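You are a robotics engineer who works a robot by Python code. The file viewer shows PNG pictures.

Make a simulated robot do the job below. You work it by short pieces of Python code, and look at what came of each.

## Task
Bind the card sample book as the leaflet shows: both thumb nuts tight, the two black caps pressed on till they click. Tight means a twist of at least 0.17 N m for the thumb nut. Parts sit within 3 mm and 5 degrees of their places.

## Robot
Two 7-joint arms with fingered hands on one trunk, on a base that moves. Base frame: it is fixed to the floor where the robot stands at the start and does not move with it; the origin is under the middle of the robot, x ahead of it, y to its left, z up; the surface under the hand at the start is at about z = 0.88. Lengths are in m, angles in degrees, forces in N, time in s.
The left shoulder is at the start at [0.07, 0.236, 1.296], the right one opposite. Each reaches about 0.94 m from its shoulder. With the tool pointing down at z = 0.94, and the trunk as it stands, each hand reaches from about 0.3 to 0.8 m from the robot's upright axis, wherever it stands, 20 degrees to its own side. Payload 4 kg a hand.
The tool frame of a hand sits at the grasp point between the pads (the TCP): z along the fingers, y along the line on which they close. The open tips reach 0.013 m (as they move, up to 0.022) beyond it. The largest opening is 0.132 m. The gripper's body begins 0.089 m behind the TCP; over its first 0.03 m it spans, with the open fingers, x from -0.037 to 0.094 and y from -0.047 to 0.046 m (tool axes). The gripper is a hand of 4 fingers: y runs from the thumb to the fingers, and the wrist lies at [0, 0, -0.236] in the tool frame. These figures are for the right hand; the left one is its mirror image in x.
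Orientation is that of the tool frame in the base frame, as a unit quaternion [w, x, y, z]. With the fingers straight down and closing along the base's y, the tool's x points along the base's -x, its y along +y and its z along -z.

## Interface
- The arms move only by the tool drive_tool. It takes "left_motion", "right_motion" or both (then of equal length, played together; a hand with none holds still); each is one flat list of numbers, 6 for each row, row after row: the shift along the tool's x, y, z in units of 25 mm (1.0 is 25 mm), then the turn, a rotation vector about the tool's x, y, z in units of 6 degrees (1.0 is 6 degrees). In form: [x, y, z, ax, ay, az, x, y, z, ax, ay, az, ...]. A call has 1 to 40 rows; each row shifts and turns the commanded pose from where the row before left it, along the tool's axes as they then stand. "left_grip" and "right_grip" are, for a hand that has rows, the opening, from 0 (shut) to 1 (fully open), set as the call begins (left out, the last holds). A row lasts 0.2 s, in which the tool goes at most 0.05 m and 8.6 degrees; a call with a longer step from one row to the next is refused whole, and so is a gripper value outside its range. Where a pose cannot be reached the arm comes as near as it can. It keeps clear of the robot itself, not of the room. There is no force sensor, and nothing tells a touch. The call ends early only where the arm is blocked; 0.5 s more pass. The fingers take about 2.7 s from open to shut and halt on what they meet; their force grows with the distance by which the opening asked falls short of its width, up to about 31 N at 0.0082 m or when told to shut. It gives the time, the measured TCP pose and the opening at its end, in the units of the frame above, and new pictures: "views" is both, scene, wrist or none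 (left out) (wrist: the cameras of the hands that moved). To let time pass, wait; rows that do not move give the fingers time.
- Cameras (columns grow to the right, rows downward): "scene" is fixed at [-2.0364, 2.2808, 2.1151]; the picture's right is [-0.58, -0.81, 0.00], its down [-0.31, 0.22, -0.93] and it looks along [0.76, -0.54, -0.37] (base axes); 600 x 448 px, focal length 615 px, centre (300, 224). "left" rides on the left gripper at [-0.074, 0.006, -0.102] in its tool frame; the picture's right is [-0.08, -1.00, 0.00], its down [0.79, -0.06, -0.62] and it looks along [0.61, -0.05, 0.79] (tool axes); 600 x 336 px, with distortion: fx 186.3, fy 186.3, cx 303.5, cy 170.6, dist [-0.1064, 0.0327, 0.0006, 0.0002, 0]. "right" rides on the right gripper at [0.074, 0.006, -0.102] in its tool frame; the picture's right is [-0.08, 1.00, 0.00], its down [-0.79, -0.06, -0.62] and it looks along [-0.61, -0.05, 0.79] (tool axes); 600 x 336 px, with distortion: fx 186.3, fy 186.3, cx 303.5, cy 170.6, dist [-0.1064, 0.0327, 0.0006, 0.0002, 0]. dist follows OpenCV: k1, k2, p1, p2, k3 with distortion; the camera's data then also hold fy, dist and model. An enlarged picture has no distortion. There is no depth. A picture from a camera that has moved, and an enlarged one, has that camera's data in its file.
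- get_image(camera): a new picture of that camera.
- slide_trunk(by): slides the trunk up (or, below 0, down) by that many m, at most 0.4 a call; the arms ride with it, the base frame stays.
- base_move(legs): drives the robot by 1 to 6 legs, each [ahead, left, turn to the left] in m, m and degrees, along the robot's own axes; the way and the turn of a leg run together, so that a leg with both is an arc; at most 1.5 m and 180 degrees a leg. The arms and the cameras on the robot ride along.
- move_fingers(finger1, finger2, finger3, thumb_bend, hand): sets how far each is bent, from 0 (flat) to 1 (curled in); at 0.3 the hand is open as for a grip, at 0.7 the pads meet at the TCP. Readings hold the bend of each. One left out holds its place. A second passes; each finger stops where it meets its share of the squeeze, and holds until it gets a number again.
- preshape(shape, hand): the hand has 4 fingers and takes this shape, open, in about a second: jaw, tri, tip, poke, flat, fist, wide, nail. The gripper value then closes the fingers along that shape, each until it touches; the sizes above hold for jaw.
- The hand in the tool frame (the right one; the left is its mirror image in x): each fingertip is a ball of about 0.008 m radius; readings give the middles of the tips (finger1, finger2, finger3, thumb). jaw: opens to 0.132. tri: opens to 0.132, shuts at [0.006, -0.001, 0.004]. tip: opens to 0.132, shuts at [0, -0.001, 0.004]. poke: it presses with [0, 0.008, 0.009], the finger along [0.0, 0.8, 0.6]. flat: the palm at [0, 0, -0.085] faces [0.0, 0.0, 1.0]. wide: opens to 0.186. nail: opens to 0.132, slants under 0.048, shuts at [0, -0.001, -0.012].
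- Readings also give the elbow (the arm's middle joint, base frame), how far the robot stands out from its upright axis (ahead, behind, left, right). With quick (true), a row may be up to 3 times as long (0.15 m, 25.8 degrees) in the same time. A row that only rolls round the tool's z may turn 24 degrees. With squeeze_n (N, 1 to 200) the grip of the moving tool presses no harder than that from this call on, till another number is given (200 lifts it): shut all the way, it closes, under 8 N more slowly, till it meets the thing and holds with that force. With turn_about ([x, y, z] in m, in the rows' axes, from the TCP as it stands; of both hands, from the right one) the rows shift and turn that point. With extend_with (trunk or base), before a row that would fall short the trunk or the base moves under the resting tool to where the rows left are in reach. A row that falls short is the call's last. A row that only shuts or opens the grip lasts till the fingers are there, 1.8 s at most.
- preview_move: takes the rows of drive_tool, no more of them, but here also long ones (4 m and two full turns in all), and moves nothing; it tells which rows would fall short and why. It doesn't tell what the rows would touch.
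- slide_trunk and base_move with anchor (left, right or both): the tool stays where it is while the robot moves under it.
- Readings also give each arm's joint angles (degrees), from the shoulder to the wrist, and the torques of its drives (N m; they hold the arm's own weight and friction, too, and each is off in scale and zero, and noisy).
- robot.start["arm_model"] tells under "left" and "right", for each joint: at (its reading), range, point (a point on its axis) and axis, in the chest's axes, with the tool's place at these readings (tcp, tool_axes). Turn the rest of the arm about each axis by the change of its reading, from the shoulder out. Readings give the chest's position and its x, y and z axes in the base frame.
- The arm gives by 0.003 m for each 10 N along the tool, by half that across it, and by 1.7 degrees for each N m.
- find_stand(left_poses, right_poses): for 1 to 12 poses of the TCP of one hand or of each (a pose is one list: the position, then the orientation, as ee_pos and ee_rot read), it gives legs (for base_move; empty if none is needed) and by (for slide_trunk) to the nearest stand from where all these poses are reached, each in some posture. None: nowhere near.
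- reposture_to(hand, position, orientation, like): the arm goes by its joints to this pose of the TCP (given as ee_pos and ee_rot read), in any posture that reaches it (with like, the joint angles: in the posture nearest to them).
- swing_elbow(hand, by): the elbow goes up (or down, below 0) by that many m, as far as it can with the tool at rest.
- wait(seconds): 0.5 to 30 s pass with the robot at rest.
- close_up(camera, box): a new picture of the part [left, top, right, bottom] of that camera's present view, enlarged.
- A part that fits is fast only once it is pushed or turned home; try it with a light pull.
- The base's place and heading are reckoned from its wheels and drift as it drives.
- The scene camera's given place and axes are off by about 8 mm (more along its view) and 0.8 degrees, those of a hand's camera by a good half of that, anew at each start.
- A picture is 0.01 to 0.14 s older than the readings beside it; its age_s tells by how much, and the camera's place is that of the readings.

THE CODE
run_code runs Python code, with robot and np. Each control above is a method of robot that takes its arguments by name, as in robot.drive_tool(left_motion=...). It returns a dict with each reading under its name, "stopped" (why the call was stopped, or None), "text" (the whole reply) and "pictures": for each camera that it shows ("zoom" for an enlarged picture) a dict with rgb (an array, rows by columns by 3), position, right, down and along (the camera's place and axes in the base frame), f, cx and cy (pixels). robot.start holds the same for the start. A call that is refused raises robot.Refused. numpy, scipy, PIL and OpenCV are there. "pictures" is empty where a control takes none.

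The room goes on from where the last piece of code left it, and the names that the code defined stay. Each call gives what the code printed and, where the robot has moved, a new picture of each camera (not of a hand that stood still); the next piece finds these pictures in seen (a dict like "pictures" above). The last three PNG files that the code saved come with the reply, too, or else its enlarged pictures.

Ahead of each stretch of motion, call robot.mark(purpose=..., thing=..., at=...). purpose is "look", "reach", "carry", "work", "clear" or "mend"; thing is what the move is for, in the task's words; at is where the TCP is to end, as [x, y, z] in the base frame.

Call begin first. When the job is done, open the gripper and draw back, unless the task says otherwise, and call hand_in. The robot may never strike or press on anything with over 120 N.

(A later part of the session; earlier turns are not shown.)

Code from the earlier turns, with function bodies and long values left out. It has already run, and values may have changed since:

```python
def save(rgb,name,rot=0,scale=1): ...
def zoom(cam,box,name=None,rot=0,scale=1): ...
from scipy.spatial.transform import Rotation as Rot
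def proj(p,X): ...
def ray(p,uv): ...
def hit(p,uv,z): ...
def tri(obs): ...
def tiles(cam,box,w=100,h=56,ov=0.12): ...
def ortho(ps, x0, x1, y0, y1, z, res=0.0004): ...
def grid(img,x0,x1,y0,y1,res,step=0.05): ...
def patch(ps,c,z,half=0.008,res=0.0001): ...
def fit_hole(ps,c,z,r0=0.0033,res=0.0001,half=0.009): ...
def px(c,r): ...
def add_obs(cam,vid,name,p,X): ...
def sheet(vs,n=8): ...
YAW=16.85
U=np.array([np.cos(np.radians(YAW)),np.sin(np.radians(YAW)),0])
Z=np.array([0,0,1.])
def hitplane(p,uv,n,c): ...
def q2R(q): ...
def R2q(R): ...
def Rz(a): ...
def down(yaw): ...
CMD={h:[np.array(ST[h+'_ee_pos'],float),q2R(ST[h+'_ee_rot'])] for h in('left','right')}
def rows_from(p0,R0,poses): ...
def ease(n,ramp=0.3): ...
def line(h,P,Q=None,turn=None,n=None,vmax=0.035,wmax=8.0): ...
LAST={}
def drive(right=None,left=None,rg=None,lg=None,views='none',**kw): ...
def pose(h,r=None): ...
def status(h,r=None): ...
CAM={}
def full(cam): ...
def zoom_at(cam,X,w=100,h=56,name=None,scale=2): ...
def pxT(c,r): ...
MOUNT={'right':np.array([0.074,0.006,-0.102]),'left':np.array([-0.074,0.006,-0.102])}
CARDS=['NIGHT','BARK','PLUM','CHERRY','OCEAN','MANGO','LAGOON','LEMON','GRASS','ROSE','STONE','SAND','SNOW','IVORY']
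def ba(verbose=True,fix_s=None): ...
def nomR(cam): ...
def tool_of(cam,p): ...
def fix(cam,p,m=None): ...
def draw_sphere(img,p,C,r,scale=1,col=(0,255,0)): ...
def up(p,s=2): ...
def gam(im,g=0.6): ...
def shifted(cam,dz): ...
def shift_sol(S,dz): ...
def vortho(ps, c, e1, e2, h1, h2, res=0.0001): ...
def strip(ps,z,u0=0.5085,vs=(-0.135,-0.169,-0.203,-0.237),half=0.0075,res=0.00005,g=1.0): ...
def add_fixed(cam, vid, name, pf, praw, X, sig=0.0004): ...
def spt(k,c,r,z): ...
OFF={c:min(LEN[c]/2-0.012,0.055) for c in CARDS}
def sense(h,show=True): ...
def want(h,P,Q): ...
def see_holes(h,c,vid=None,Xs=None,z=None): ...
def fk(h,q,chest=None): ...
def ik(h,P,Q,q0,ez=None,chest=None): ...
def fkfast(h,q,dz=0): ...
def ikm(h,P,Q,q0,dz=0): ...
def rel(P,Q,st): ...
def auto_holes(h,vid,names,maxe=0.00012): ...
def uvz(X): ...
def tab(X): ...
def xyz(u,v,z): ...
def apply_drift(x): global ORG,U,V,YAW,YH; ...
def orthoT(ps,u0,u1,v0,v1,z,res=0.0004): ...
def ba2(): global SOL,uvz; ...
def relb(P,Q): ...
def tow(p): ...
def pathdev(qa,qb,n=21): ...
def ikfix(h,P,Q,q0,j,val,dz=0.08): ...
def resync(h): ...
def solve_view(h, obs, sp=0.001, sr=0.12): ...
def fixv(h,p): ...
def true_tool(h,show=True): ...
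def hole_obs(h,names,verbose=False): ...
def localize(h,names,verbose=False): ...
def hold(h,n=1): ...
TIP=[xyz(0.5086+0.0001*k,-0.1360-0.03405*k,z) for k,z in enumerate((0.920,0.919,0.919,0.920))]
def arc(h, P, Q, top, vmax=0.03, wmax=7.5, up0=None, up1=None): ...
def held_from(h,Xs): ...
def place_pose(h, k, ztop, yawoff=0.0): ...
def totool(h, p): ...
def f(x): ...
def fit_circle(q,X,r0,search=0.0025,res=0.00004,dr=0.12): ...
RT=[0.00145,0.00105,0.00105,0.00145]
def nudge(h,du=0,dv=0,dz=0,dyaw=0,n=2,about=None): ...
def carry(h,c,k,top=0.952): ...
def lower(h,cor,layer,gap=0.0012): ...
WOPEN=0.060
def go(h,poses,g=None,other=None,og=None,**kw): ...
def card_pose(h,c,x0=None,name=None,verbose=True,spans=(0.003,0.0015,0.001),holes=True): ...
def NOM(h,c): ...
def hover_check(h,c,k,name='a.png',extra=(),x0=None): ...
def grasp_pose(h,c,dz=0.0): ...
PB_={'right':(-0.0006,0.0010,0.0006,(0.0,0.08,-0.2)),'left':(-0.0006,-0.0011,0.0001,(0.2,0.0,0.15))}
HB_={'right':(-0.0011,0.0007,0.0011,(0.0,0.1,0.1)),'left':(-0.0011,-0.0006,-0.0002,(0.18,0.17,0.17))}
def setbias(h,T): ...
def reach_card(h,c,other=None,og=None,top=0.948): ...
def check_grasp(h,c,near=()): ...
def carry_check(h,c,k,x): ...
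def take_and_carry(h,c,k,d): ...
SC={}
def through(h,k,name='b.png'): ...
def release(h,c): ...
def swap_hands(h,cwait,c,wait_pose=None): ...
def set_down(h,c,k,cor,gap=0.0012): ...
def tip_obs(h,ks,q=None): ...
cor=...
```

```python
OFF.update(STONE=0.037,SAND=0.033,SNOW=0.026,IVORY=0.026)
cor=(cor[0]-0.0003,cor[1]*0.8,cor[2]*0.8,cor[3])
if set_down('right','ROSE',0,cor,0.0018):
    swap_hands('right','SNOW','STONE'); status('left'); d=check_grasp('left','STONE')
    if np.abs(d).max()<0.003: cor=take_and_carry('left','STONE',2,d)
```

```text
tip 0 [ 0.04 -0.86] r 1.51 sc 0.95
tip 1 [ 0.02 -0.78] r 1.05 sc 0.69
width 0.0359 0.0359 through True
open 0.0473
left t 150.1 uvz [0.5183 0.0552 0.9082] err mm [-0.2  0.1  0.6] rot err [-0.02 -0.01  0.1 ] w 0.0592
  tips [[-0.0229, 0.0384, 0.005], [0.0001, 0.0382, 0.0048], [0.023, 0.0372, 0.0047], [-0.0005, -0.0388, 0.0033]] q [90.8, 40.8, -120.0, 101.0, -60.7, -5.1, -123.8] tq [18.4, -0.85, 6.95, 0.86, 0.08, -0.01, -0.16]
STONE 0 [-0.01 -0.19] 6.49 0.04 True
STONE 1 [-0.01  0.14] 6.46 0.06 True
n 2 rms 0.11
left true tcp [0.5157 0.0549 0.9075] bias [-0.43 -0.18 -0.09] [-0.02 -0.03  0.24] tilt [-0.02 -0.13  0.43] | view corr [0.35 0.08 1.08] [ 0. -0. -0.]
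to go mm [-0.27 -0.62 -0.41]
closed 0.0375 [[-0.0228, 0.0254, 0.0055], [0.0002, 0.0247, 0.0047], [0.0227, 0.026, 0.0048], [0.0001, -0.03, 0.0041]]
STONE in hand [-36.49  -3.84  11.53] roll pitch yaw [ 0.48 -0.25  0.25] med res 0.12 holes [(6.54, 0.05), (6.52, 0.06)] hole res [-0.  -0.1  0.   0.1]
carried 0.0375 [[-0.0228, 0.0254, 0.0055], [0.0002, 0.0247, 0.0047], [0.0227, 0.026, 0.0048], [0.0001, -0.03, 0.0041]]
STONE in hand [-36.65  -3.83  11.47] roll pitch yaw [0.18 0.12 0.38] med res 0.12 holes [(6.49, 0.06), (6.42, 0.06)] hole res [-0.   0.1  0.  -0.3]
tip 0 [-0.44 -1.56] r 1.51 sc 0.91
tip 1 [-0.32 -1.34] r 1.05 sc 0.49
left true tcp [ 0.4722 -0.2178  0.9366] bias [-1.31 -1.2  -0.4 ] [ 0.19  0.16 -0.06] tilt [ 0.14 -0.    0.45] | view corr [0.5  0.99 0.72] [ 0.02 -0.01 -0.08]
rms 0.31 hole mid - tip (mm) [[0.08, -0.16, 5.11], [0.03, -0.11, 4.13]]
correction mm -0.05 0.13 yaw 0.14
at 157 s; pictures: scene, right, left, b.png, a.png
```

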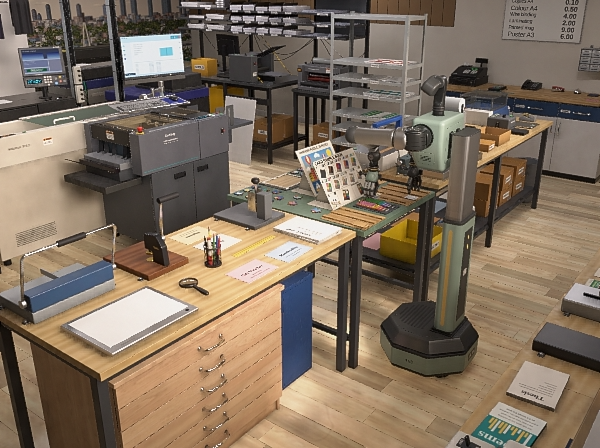

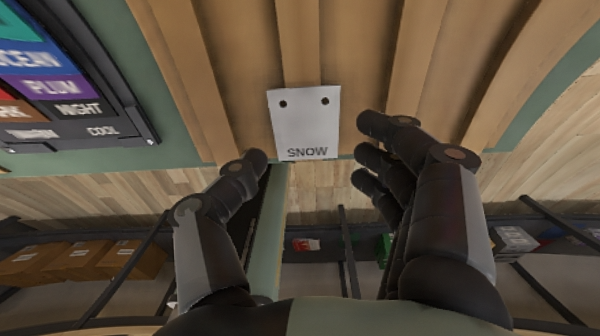

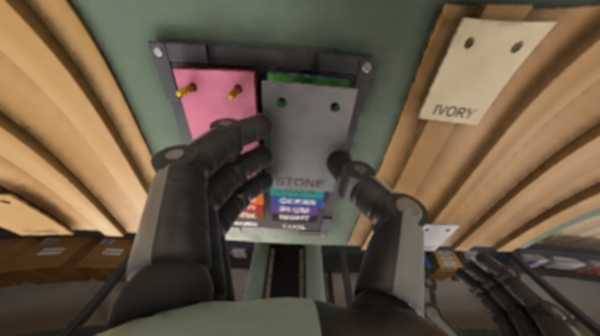

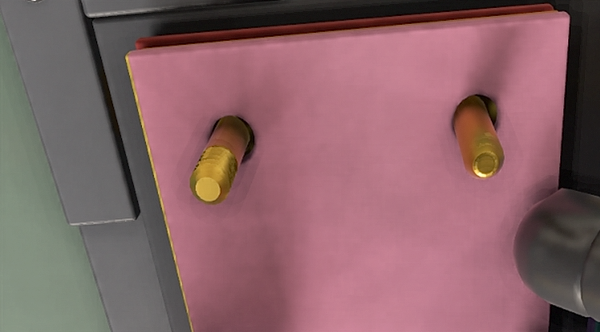

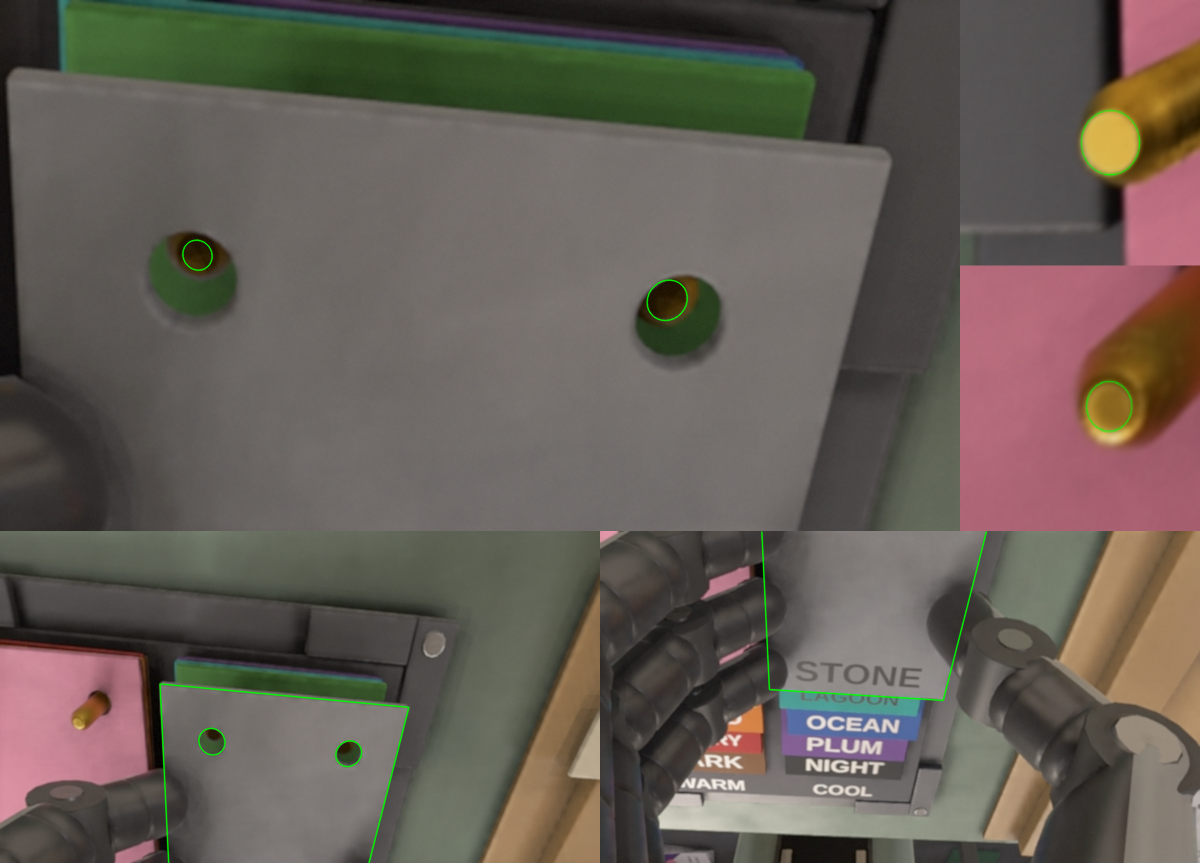

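```python
if set_down('left','STONE',2,cor):
    setbias('left',PB_)
    t=robot.preview_move(left_motion=rows_from(*CMD['left'],arc('left',*want('left',*grasp_pose('left','SAND')),0.95,vmax=0.035,up1=0.014)))['text']; print(t[:200])
    if t.startswith('every row'):
        reach_card('left','SAND',top=0.95); status('left'); d=check_grasp('left','SAND')
        if np.abs(d).max()<0.003: cor=take_and_carry('left','SAND',0,d)
```

```text
tip 2 [ 0.3  -0.38] r 1.18 sc 0.56
tip 3 [-0.1  -0.32] r 1.62 sc 0.5
width 0.0375 0.0375 through True
open 0.0481
every row is in reach
left fingertips at the last pose, as now bent (base frame): [[0.293, 0.26, 0.903], [0.271, 0.254, 0.903], [0.248, 0.248, 0.903], [0.289, 0.191, 0.905]]
left t 164.2 uvz [0.3304 0.138  0.9077] err mm [-0.  -0.7  0.1] rot err [ 0.08 -0.14  0.2 ] w 0.0597
  tips [[-0.0227, 0.038, 0.0054], [0.0001, 0.0378, 0.0046], [0.0235, 0.0387, 0.0047], [0.0003, -0.0397, 0.0028]] q [90.7, 72.3, -126.8, 130.9, -60.8, -22.8, -130.0] tq [9.1, -1.72, 5.24, 2.93, 0.03, 0.1, -0.11]
SAND 0 [ 0.01 -0.25] 6.58 0.04 True
SAND 1 [-0.01 -0.62] 6.56 0.05 True
n 2 rms 0.12
left true tcp [0.3275 0.1377 0.9073] bias [-0.46 -0.87 -0.27] [0.03 0.04 0.18] tilt [ 0.03 -0.06  0.37] | view corr [-0.42  0.35 -1.19] [0.02 0.   0.  ]
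to go mm [-0.24  0.07 -0.23]
closed 0.0359 [[-0.0227, 0.0248, 0.0065], [0.0004, 0.0259, 0.0058], [0.0236, 0.0258, 0.0062], [0.0001, -0.0305, 0.0041]]
SAND in hand [-32.66  -3.42  11.61] roll pitch yaw [ 0.42 -0.27  0.11] med res 0.17 holes [(6.51, 0.06), (6.52, 0.04)] hole res [-0.   0.2  0.  -0.2]
carried 0.0365 [[-0.0229, 0.0259, 0.005], [0.0006, 0.0258, 0.0048], [0.0232, 0.0259, 0.006], [0.0008, -0.0294, 0.0046]]
SAND in hand [-32.76  -3.17  11.6 ] roll pitch yaw [ 1.36 -0.24 -0.24] med res 0.37 holes [(6.52, 0.07), (6.55, 0.07)] hole res [ 0.   0.6 -0.  -0.3]
tip 2 [1.18 0.58] r 1.01 sc 0.43
tip 3 [1.2  0.52] r 1.51 sc 0.55
left true tcp [ 0.4757 -0.1506  0.9365] bias [-1.46 -1.83 -0.5 ] [0.11 0.1  0.07] tilt [ 0.06 -0.06  0.45] | view corr [-1.14 -0.62 -0.12] [-0.    0.02 -0.02]
rms 0.12 hole mid - tip (mm) [[-0.3, -0.5, 3.54], [0.01, -0.44, 5.32]]
correction mm 0.14 0.47 yaw -0.47
at 170 s; pictures: scene, left, b.png, a.png
```

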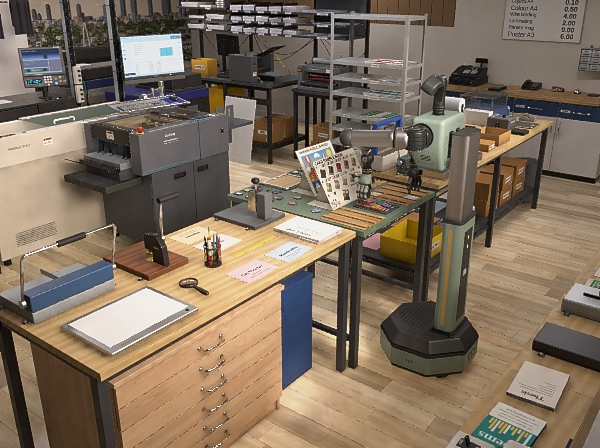

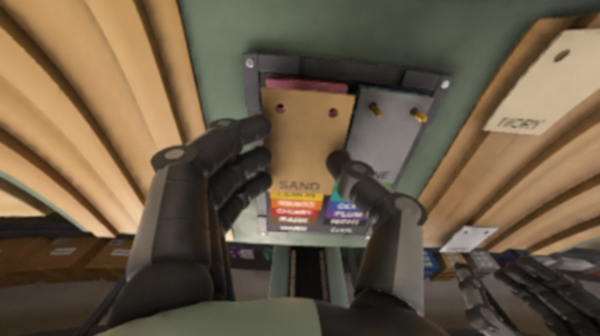

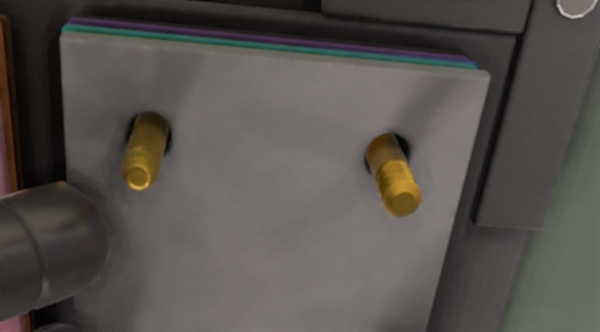

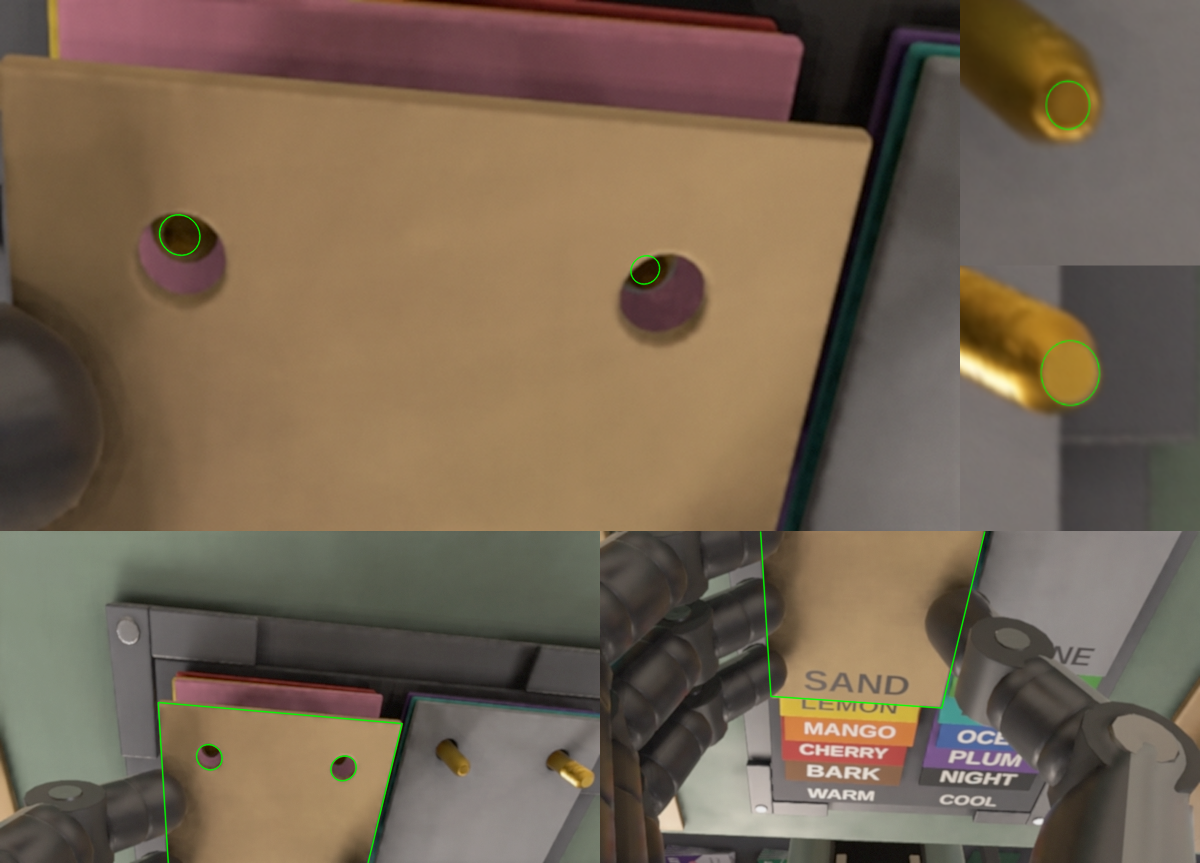

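```python
if set_down('left','SAND',0,cor):
    setbias('left',PB_)
    t=robot.preview_move(left_motion=rows_from(*CMD['left'],arc('left',*want('left',*grasp_pose('left','IVORY')),0.95,vmax=0.035,up1=0.014)))['text']; print(t[:600])
    print(ikm('left',*relb(*grasp_pose('left','IVORY')),np.array(LAST['left_joint angles']),0.08))
```

```text
tip 0 [-0.56  1.24] r 1.51 sc 0.5
tip 1 [-0.3   1.08] r 1.13 sc 0.57
width 0.0365 0.0365 through True
open 0.0474
every row is in reach
left fingertips at the last pose, as now bent (base frame): [[0.619, -0.146, 0.903], [0.597, -0.153, 0.903], [0.575, -0.159, 0.903], [0.616, -0.215, 0.905]]
(array([  80.61346987,  -20.54616253, -111.62622015,   52.24973446,
        -70.21382706,    4.13570298, -107.44060849]), np.float64(0.02277535481293359), np.float64(2.4538374747056935), array([0.37992043, 0.08717828, 1.31408987]))
at 173 s; pictures: scene, left, b.png
```

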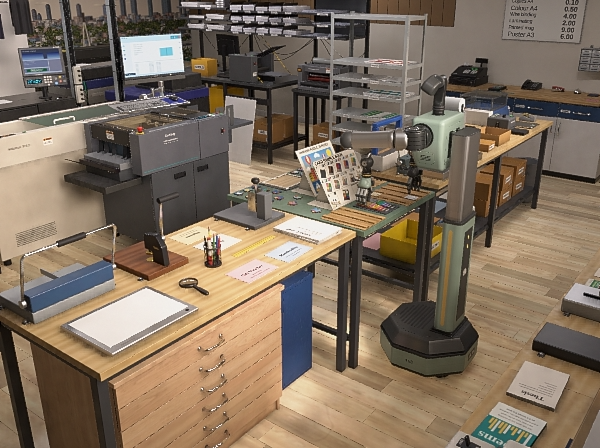

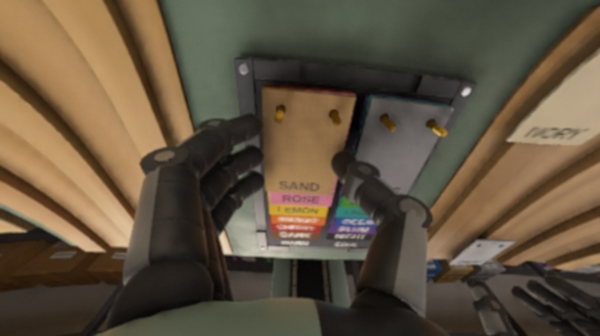

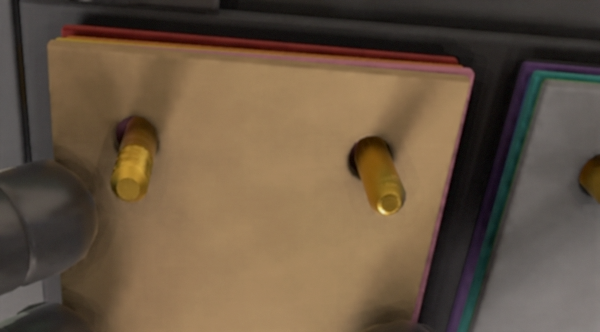

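```python
def reach_card(h,c,other=None,og=None,top=0.952):
    setbias(h,PB_); P,Q=grasp_pose(h,c)
    robot.mark(purpose='reach',thing=c+' card',at=list(P))
    r=go(h,arc(h,*want(h,P,Q),top,vmax=0.035,up0=0.02,up1=0.014),WOPEN/0.132,other,og)
reach_card('left','IVORY'); status('left'); d=check_grasp('left','IVORY')
if np.abs(d).max()<0.003: cor=take_and_carry('left','IVORY',0,d)
```

```text
left t 175.6 uvz [ 0.5315 -0.3437  0.908 ] err mm [-1.  -1.6  0.4] rot err [ 0.23  0.07 -0.38] w 0.0592
  tips [[-0.0237, 0.0375, 0.0052], [0.0004, 0.0377, 0.0045], [0.023, 0.0377, 0.0051], [-0.0008, -0.039, 0.0032]] q [84.2, -20.7, -116.2, 56.7, -66.7, 8.1, -102.7] tq [19.49, -1.96, 5.84, -0.84, 0.16, -0.09, -0.11]
IVORY 0 [0.05 0.23] 6.23 0.04 True
IVORY 1 [0.05 0.12] 6.22 0.06 True
n 2 rms 0.05
left true tcp [ 0.5297 -0.3434  0.9071] bias [-0.38 -1.12 -0.47] [ 0.08  0.17 -0.26] tilt [ 0.08  0.07 -0.05] | view corr [-0.19 -0.18 -0.34] [-0.01  0.    0.  ]
to go mm [-0.32  0.32 -0.03]
closed 0.0354 [[-0.0231, 0.0263, 0.0065], [0.0, 0.0259, 0.0069], [0.0228, 0.0253, 0.0057], [-0.0001, -0.0299, 0.0041]]
IVORY in hand [-25.38  -3.43  11.54] roll pitch yaw [-0.   -0.04  0.08] med res 0.1 holes [(6.44, 0.05), (6.22, 0.03)] hole res [-0.  -0.1 -0.   0.1]
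carried 0.0369 [[-0.0231, 0.0263, 0.0065], [0.0, 0.0259, 0.0052], [0.023, 0.0257, 0.0055], [-0.0002, -0.0287, 0.0033]]
IVORY in hand [-25.31  -2.75  11.24] roll pitch yaw [ 0.51  0.3  -0.16] med res 0.22 holes [(6.51, 0.05), (6.55, 0.09)] hole res [ 0.1  0.2 -0.1 -0.1]
tip 2 [-0.18  0.78] r 1.01 sc 0.49
tip 3 [-0.1   0.76] r 1.51 sc 0.47
left true tcp [ 0.4835 -0.1502  0.9372] bias [-0.97 -1.46  0.17] [ 0.14 -0.02  0.06] tilt [ 0.09 -0.18  0.41] | view corr [ 0.14 -0.77 -0.09] [-0.03 -0.01 -0.03]
rms 0.22 hole mid - tip (mm) [[0.08, 0.29, 4.88], [0.32, 0.34, 6.13]]
correction mm -0.2 -0.31 yaw -0.35
at 180 s; pictures: scene, left, a.png
```

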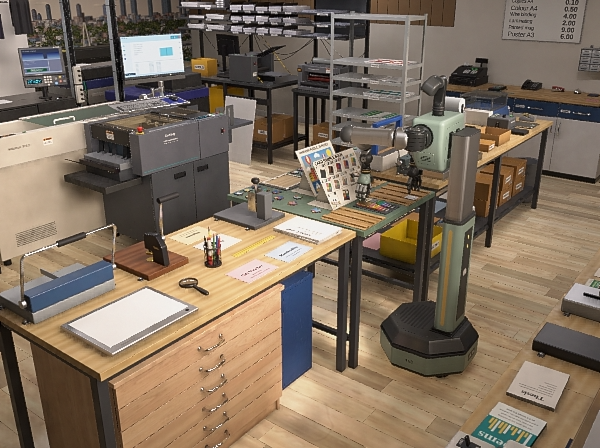

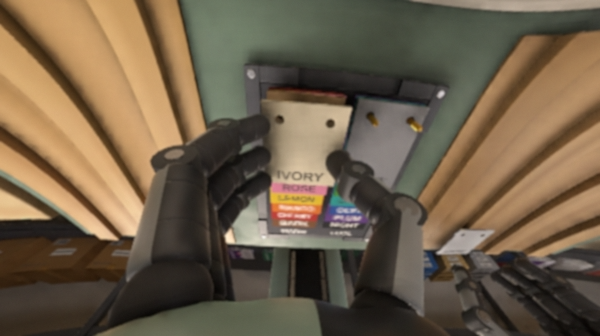

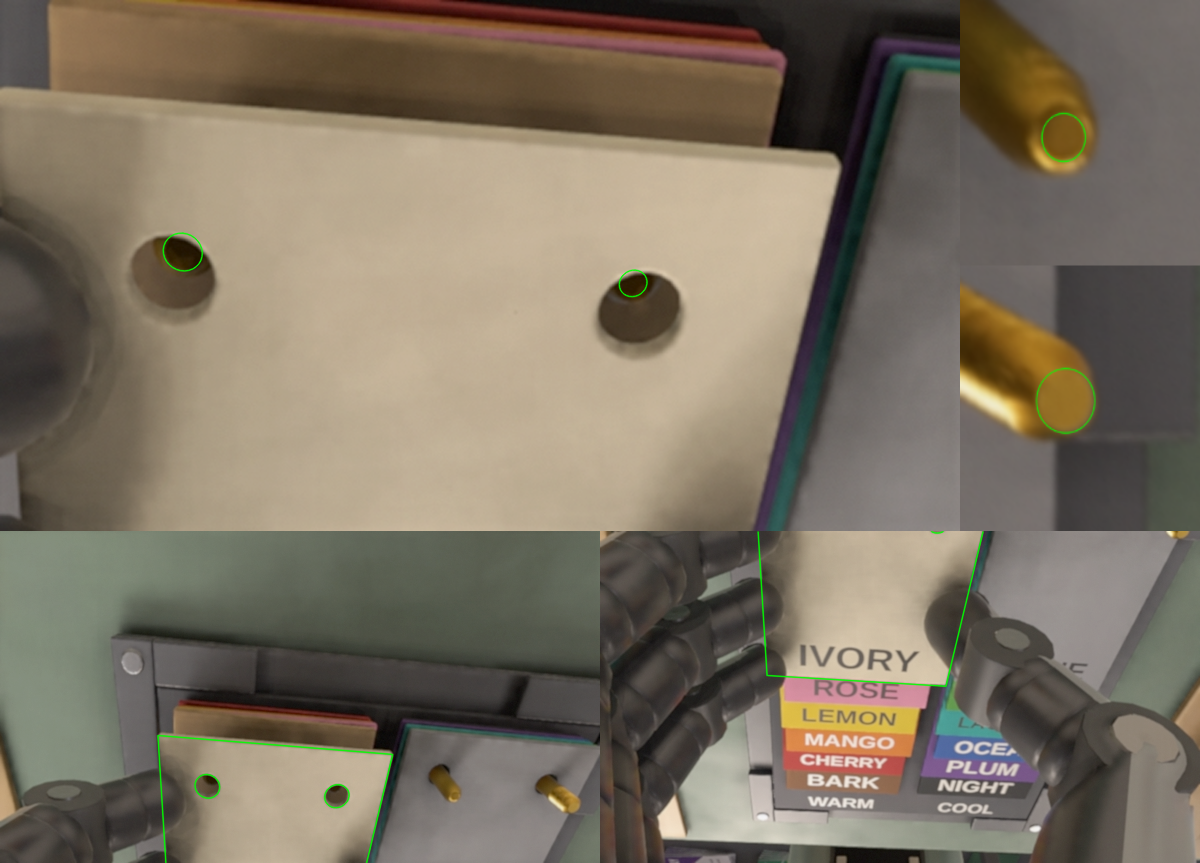

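```python
def virt(h,P,Q):
    R=Q@nomR(h).T; q=dict(CAM[h]); q['position']=P+Q@MOUNT[h]; q['right'],q['down'],q['along']=R.T; return q
PARK=(xyz(0.49,0.105,0.97),down(YAW+25))
print(proj(virt('left',*PARK),np.array(TIP)).round(0))
def swap_hands(h,cwait,c,wait_pose=None):
    o='left' if h=='right' else 'right'
    setbias(h,PB_); setbias(o,PB_); P,Q=grasp_pose(o,c)
    robot.mark(purpose='reach',thing=c+' card',at=list(P))
    wp=want(h,*(wait_pose or grasp_pose(h,cwait,0.035)))
    ph=arc(h,*wp,max(0.958,wp[0][2]),vmax=0.035,up0=0.022)
    po=arc(o,*want(o,P,Q),CMD[o][0][2],vmax=0.018,up0=0,up1=0.014); po=hold(o,max(0,len(ph)-len(po)))+po
    go(h,ph,WOPEN/0.132,po,WOPEN/0.132)
if set_down('left','IVORY',0,cor):
    swap_hands('left',None,'SNOW',PARK); status('right'); d=check_grasp('right','SNOW')
    if np.abs(d).max()<0.003: cor=take_and_carry('right','SNOW',2,d)
```

```text
[[470. 205.]
 [482. 212.]
 [494. 219.]
 [507. 226.]]
tip 0 [1.6  0.74] r 1.51 sc 0.47
tip 1 [1.82 0.88] r 1.13 sc 0.55
width 0.0369 0.0369 through True
open 0.0501
right t 186.0 uvz [ 0.3217 -0.4278  0.908 ] err mm [-0.1  0.2  0.6] rot err [0.13 0.18 0.21] w 0.0592
  tips [[0.0231, 0.0382, 0.0054], [0.0, 0.0382, 0.0045], [-0.0233, 0.0376, 0.0057], [-0.0001, -0.0385, 0.0035]] q [75.1, 55.6, -113.1, 138.2, -71.0, -31.8, -98.7] tq [10.78, 2.87, 5.99, 4.28, 0.05, 0.0, -0.03]
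SNOW 0 [ 1.15 -0.24] 5.66 0.08 False
SNOW 1 [ 0.82 -0.16] 6.2 0.06 True
n 1 rms 0.02
right true tcp [ 0.3195 -0.427   0.9093] bias [0.14 1.12 1.89] [0.19 0.2  0.13] tilt [0.19 0.12 0.56] | view corr [-0.68  0.18  0.22] [ 0.    0.02 -0.  ]
to go mm [-0.74 -0.12 -1.29]
closed 0.0406 [[0.0233, 0.0269, 0.0052], [0.0005, 0.0266, 0.0046], [-0.023, 0.0269, 0.0047], [0.0006, -0.0285, 0.0032]]
SNOW in hand [25.6  -2.06 11.81] roll pitch yaw [ 0.73 -0.35  1.3 ] med res 0.22 holes [(5.65, 0.09), (6.27, 0.03)] hole res [ 0.1  0.2 -0.1  0. ]
carried 0.0387 [[0.023, 0.0282, 0.0048], [0.0005, 0.0266, 0.0046], [-0.023, 0.0269, 0.0047], [0.0004, -0.0282, 0.0025]]
SNOW in hand [25.66 -1.72 11.72] roll pitch yaw [ 0.1   0.29 -0.1 ] med res 0.24 holes [(6.58, 0.05), (6.2, 0.07)] hole res [-0.1 -0.2  0.1  0.1]
tip 0 [0.26 0.1 ] r 1.51 sc 0.98
tip 1 [0.32 0.28] r 1.09 sc 0.94
right true tcp [ 0.4822 -0.2247  0.9379] bias [-1.43  0.36  2.  ] [ 0.13  0.12 -0.28] tilt [-0.02  0.05  1.09] | view corr [-0.1  -0.52  0.53] [-0.01  0.01 -0.03]
rms 0.21 hole mid - tip (mm) [[-1.36, -1.38, 6.18], [-0.76, -1.33, 5.14]]
correction mm 1.06 1.36 yaw -0.97
at 192 s; pictures: scene, right, left, b.png, a.png
```

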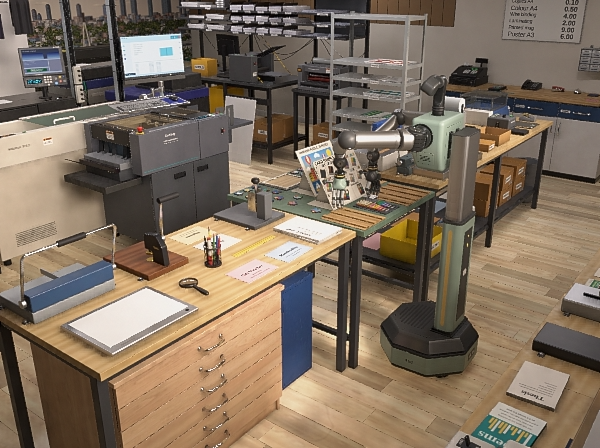

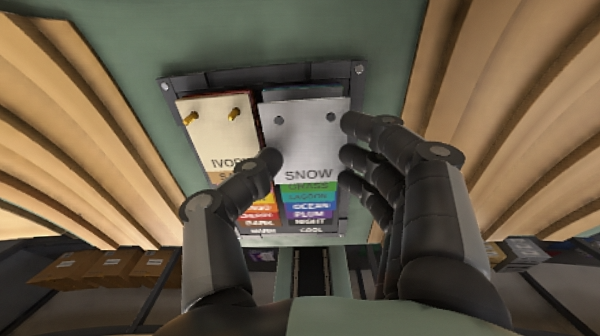

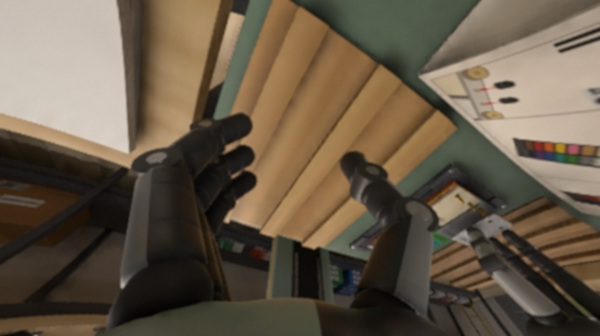

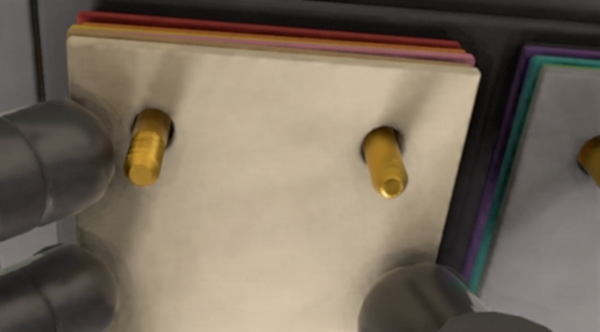

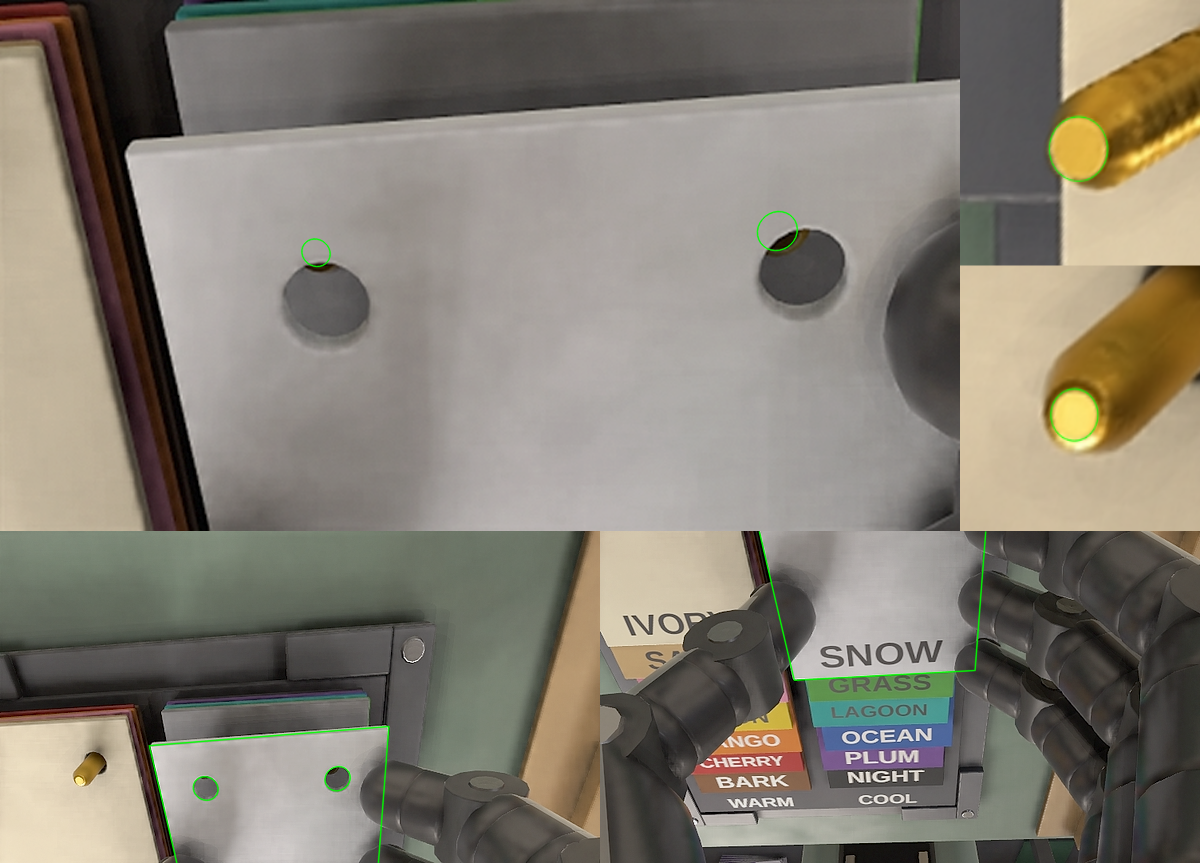

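```python
cor=(cor[0]-0.0003,cor[1]*0.85,cor[2]*0.8,cor[3])
ok=set_down('right','SNOW',2,cor)
full('right'); p=zoom('right',[150,50,450,260],'a.png',0,2)
p=zoom('left',[440,170,540,240],'c.png',0,2)
```

```text
tip 2 [ 2.76 -0.  ] r 1.18 sc 0.59
tip 3 [2.6  0.66] r 1.45 sc 0.78
width 0.0387 0.0387 through True
open 0.0506
at 194 s; pictures: scene, right, b.png, a.png, c.png
```

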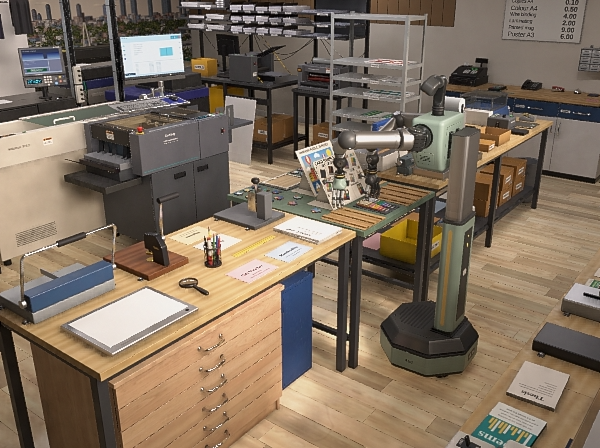

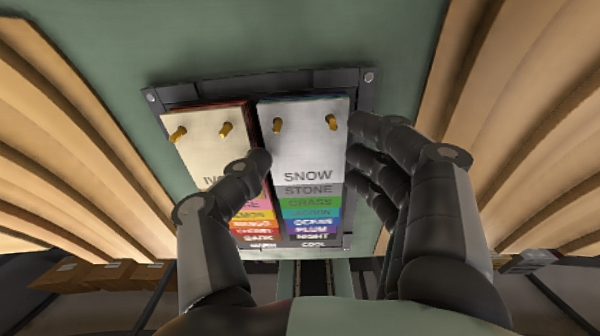

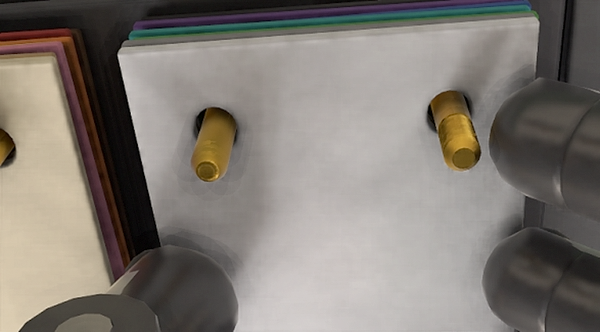

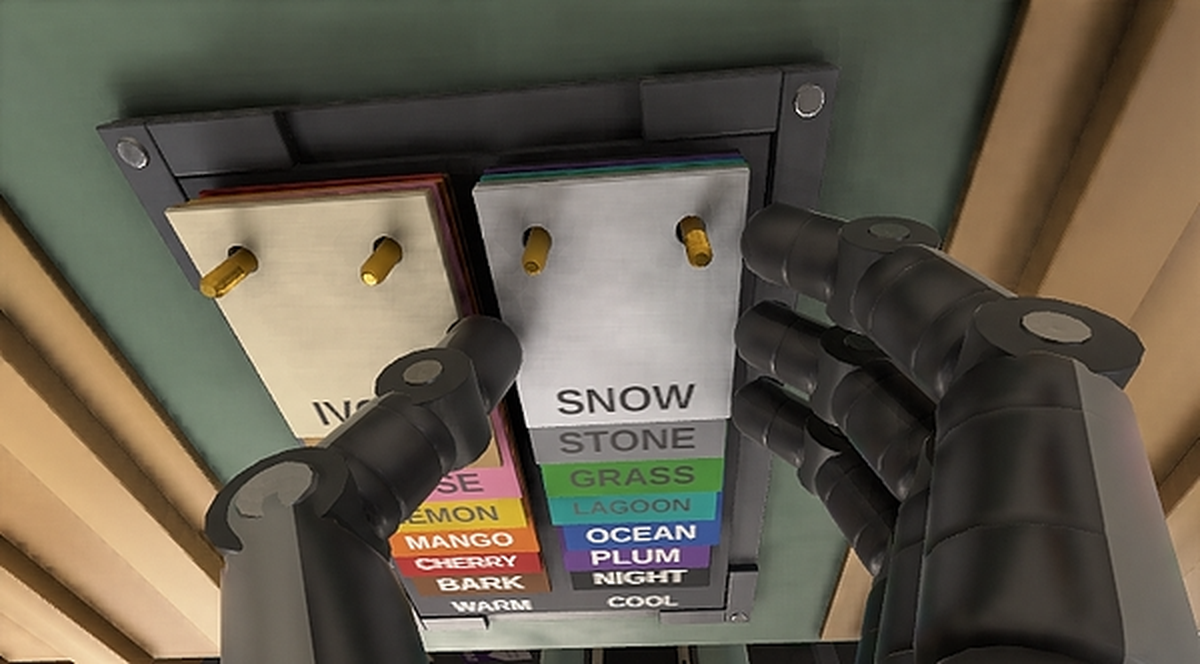

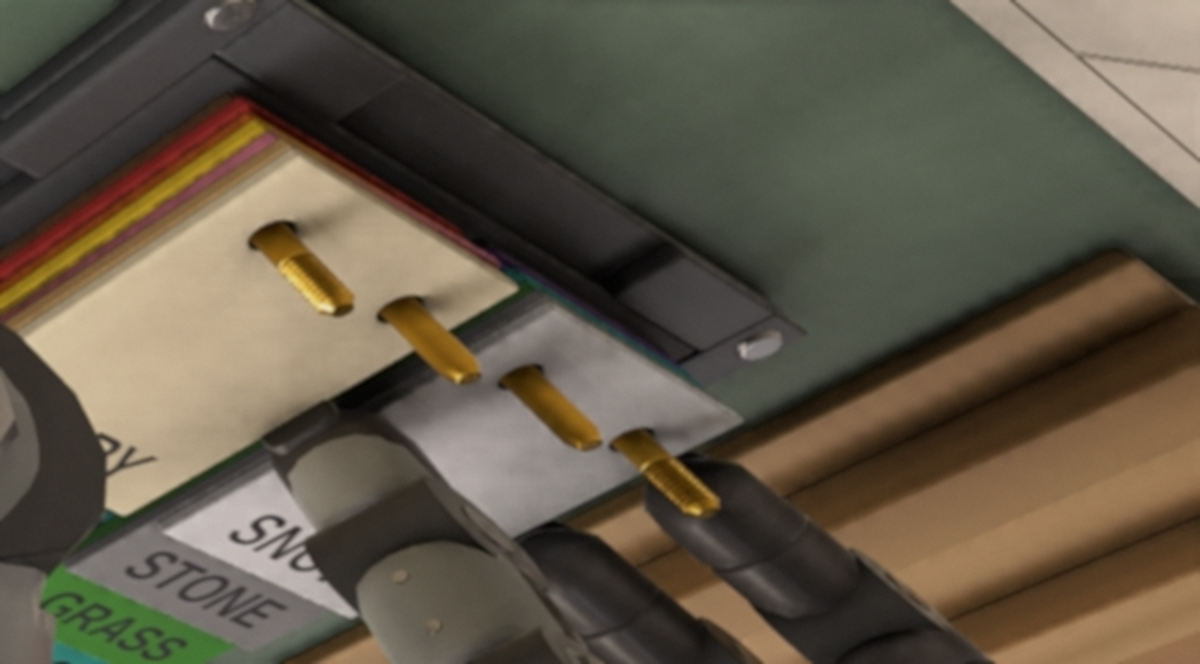

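```python
def poly(h,W,turn=0.0,rad=0.05,vmax=0.035,wmax=7.8,f0=0.0,f1=1.0,Q=None):
    p0,R0=CMD[h]; W=[p0]+[np.asarray(w,float) for w in W]; t=np.linspace(0,1,25)[:,None]; pts=[W[0][None]]
    rads=rad if isinstance(rad,(list,tuple)) else [rad]*(len(W)-2)
    for i in range(1,len(W)-1):
        a,b=W[i-1]-W[i],W[i+1]-W[i]; la,lb=np.linalg.norm(a),np.linalg.norm(b)
        ra=min(rads[i-1],la*(0.999 if i==1 else 0.5)); rb=min(rads[i-1],lb*(0.999 if i==len(W)-2 else 0.5))
        pts.append((1-t)**2*(W[i]+a/la*ra)+2*t*(1-t)*W[i]+t*t*(W[i]+b/lb*rb))
    pts=np.vstack(pts+[W[-1][None]]); s=np.r_[0,np.cumsum(np.linalg.norm(np.diff(pts,axis=0),axis=1)+1e-9)]
    Rt=Rz(turn)@R0; w2=np.zeros(3) if Q is None else Rot.from_matrix(Q@Rt.T).as_rotvec()
    for n in range(2,41):
        e=ease(n,0.3); ss=e*s[-1]; PP=np.stack([np.interp(ss,s,pts[:,k]) for k in range(3)],1); ff=np.clip((e-f0)/(f1-f0),0,1)
        if np.diff(np.r_[0,ss]).max()<=vmax and np.diff(np.r_[0,ff]).max()*(abs(turn)+np.degrees(np.linalg.norm(w2)))<=wmax: break
    return [(p,Rot.from_rotvec(x*w2).as_matrix()@Rz(x*turn)@R0) for p,x in zip(PP,ff)]
BAR=(0.726,-0.562,-2.9)
setbias('right',PB_)
P,Q=want('right',xyz(BAR[0],BAR[1],0.945),down(YAW+90+BAR[2]))
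p0=CMD['right'][0]
pr=poly('right',[np.array([p0[0],p0[1],0.965]),xyz(0.51,-0.53,0.975),P+0.02*Z,P],turn=-93,rad=[0.025,0.1,0.018],f0=0.06,f1=0.9,Q=Q)
print(len(pr),np.array([tab(p) for p,_ in pr]).round(3))
t=robot.preview_move(right_motion=rows_from(*CMD['right'],pr))['text']; print(t)
print(robot.preview_move(right_motion=rows_from(*CMD['right'],pr+[(P-0.036*Z,Q)]))['text'])
p=zoom('scene',[380,150,480,225],'a.png',0,2)
```

```text
23 [[ 0.485 -0.224  0.917]
 [ 0.485 -0.224  0.924]
 [ 0.485 -0.224  0.937]
 [ 0.485 -0.226  0.954]
 [ 0.487 -0.244  0.965]
 [ 0.489 -0.272  0.967]
 [ 0.491 -0.304  0.968]
 [ 0.494 -0.338  0.969]
 [ 0.497 -0.372  0.97 ]
 [ 0.5   -0.407  0.971]
 [ 0.503 -0.441  0.972]
 [ 0.511 -0.474  0.973]
 [ 0.528 -0.504  0.973]
 [ 0.554 -0.526  0.972]
 [ 0.586 -0.54   0.971]
 [ 0.619 -0.547  0.97 ]
 [ 0.651 -0.552  0.968]
 [ 0.678 -0.556  0.967]
 [ 0.701 -0.559  0.966]
 [ 0.718 -0.562  0.963]
 [ 0.726 -0.563  0.954]
 [ 0.727 -0.563  0.947]
 [ 0.727 -0.563  0.944]]
every row is in reach
right fingertips at the last pose, as now bent (base frame): [[0.83, -0.37, 0.94], [0.825, -0.347, 0.94], [0.819, -0.325, 0.94], [0.891, -0.332, 0.941]]
every row is in reach
right fingertips at the last pose, as now bent (base frame): [[0.83, -0.37, 0.904], [0.825, -0.347, 0.904], [0.819, -0.325, 0.904], [0.891, -0.332, 0.905]]
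at 194 s; pictures: scene, a.png
```

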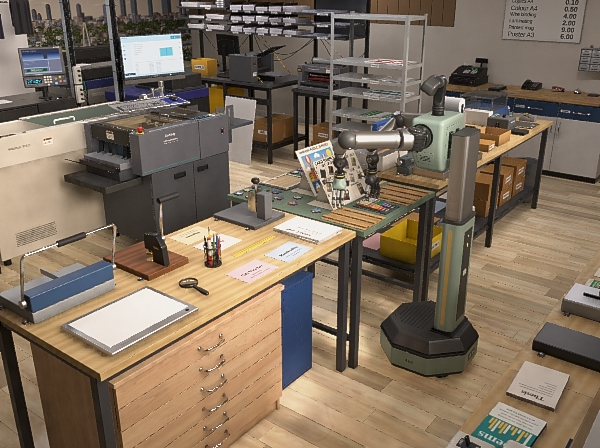

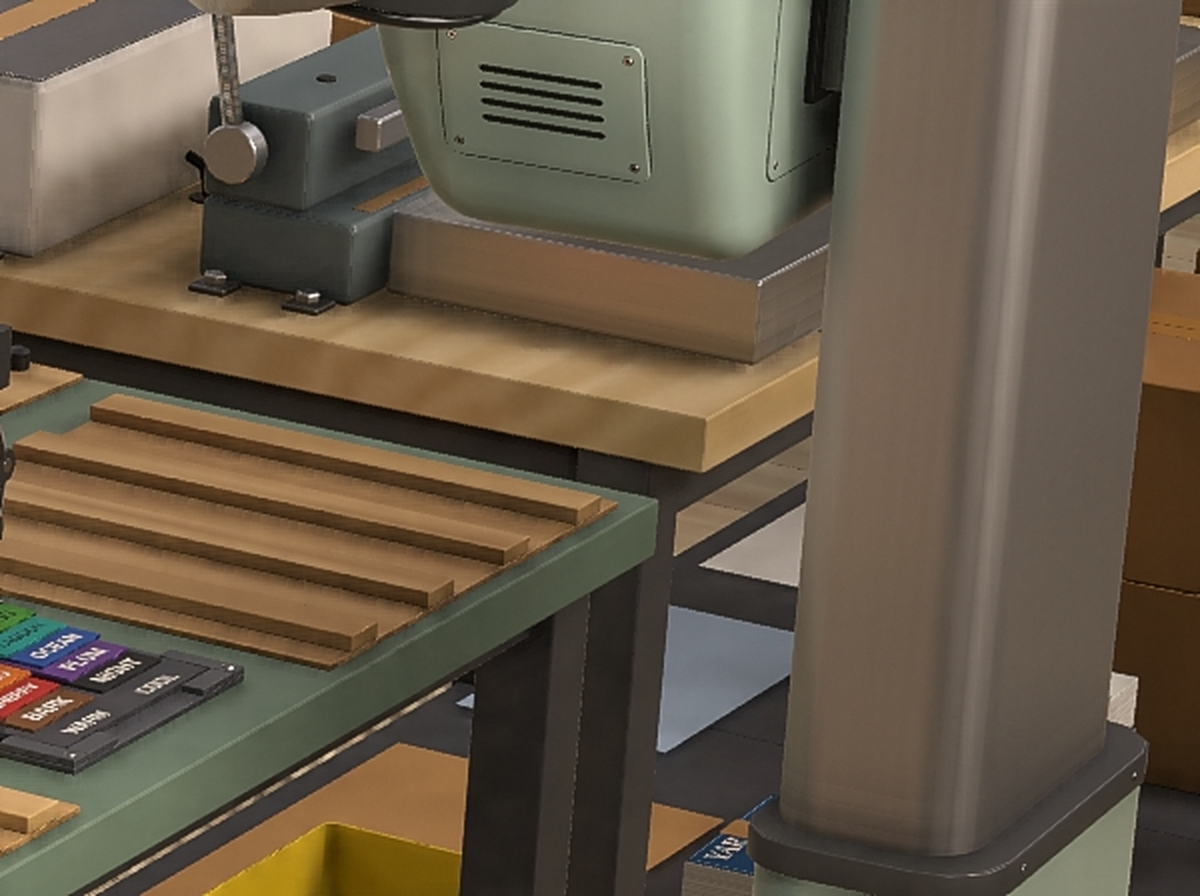

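```python
a=hit(p,np.array([205,285])/2,0.88); e=hit(p,np.array([655,500])/2,0.88); n_=hit(p,np.array([705,420])/2,0.88)
print('machine',tab(a).round(3),'green corner (true 0.28,-0.64)',tab(e).round(3),'next table corner',tab(n_).round(3))
if tab(a)[1]-tab(e)[1]<-0.15:
    robot.mark(purpose='reach',thing='bar',at=list(xyz(BAR[0],BAR[1],0.909)))
    r=drive(pr,rg=0.032/0.132); status('right')
    full('right'); T1=tiles('right',[150,20,420,190],w=150,h=84)
    B=(0.61,0.79,-0.68,-0.45)
    save(grid(orthoT([fix('right',p) for p in T1],*B,0.898,0.0002),*B,0.0002,0.02),'a.png')
```

```text
machine [ 0.623 -0.746  0.88 ] green corner (true 0.28,-0.64) [ 0.254 -0.567  0.88 ] next table corner [ 0.293 -0.702  0.88 ]
right t 200.2 uvz [ 0.7289 -0.5637  0.9459] err mm [-0.1 -0.7  1.5] rot err [-0.    0.08 -0.18] w 0.0334
  tips [[0.0231, 0.0241, 0.0057], [0.0008, 0.0228, 0.0047], [-0.0221, 0.0236, 0.0054], [-0.0011, -0.0265, 0.0026]] q [85.3, 27.1, -113.9, 36.3, -70.2, 18.0, -71.0] tq [23.24, 0.83, 5.56, -2.62, 0.04, 0.08, -0.05]
at 200 s; pictures: scene, right, a.png
```

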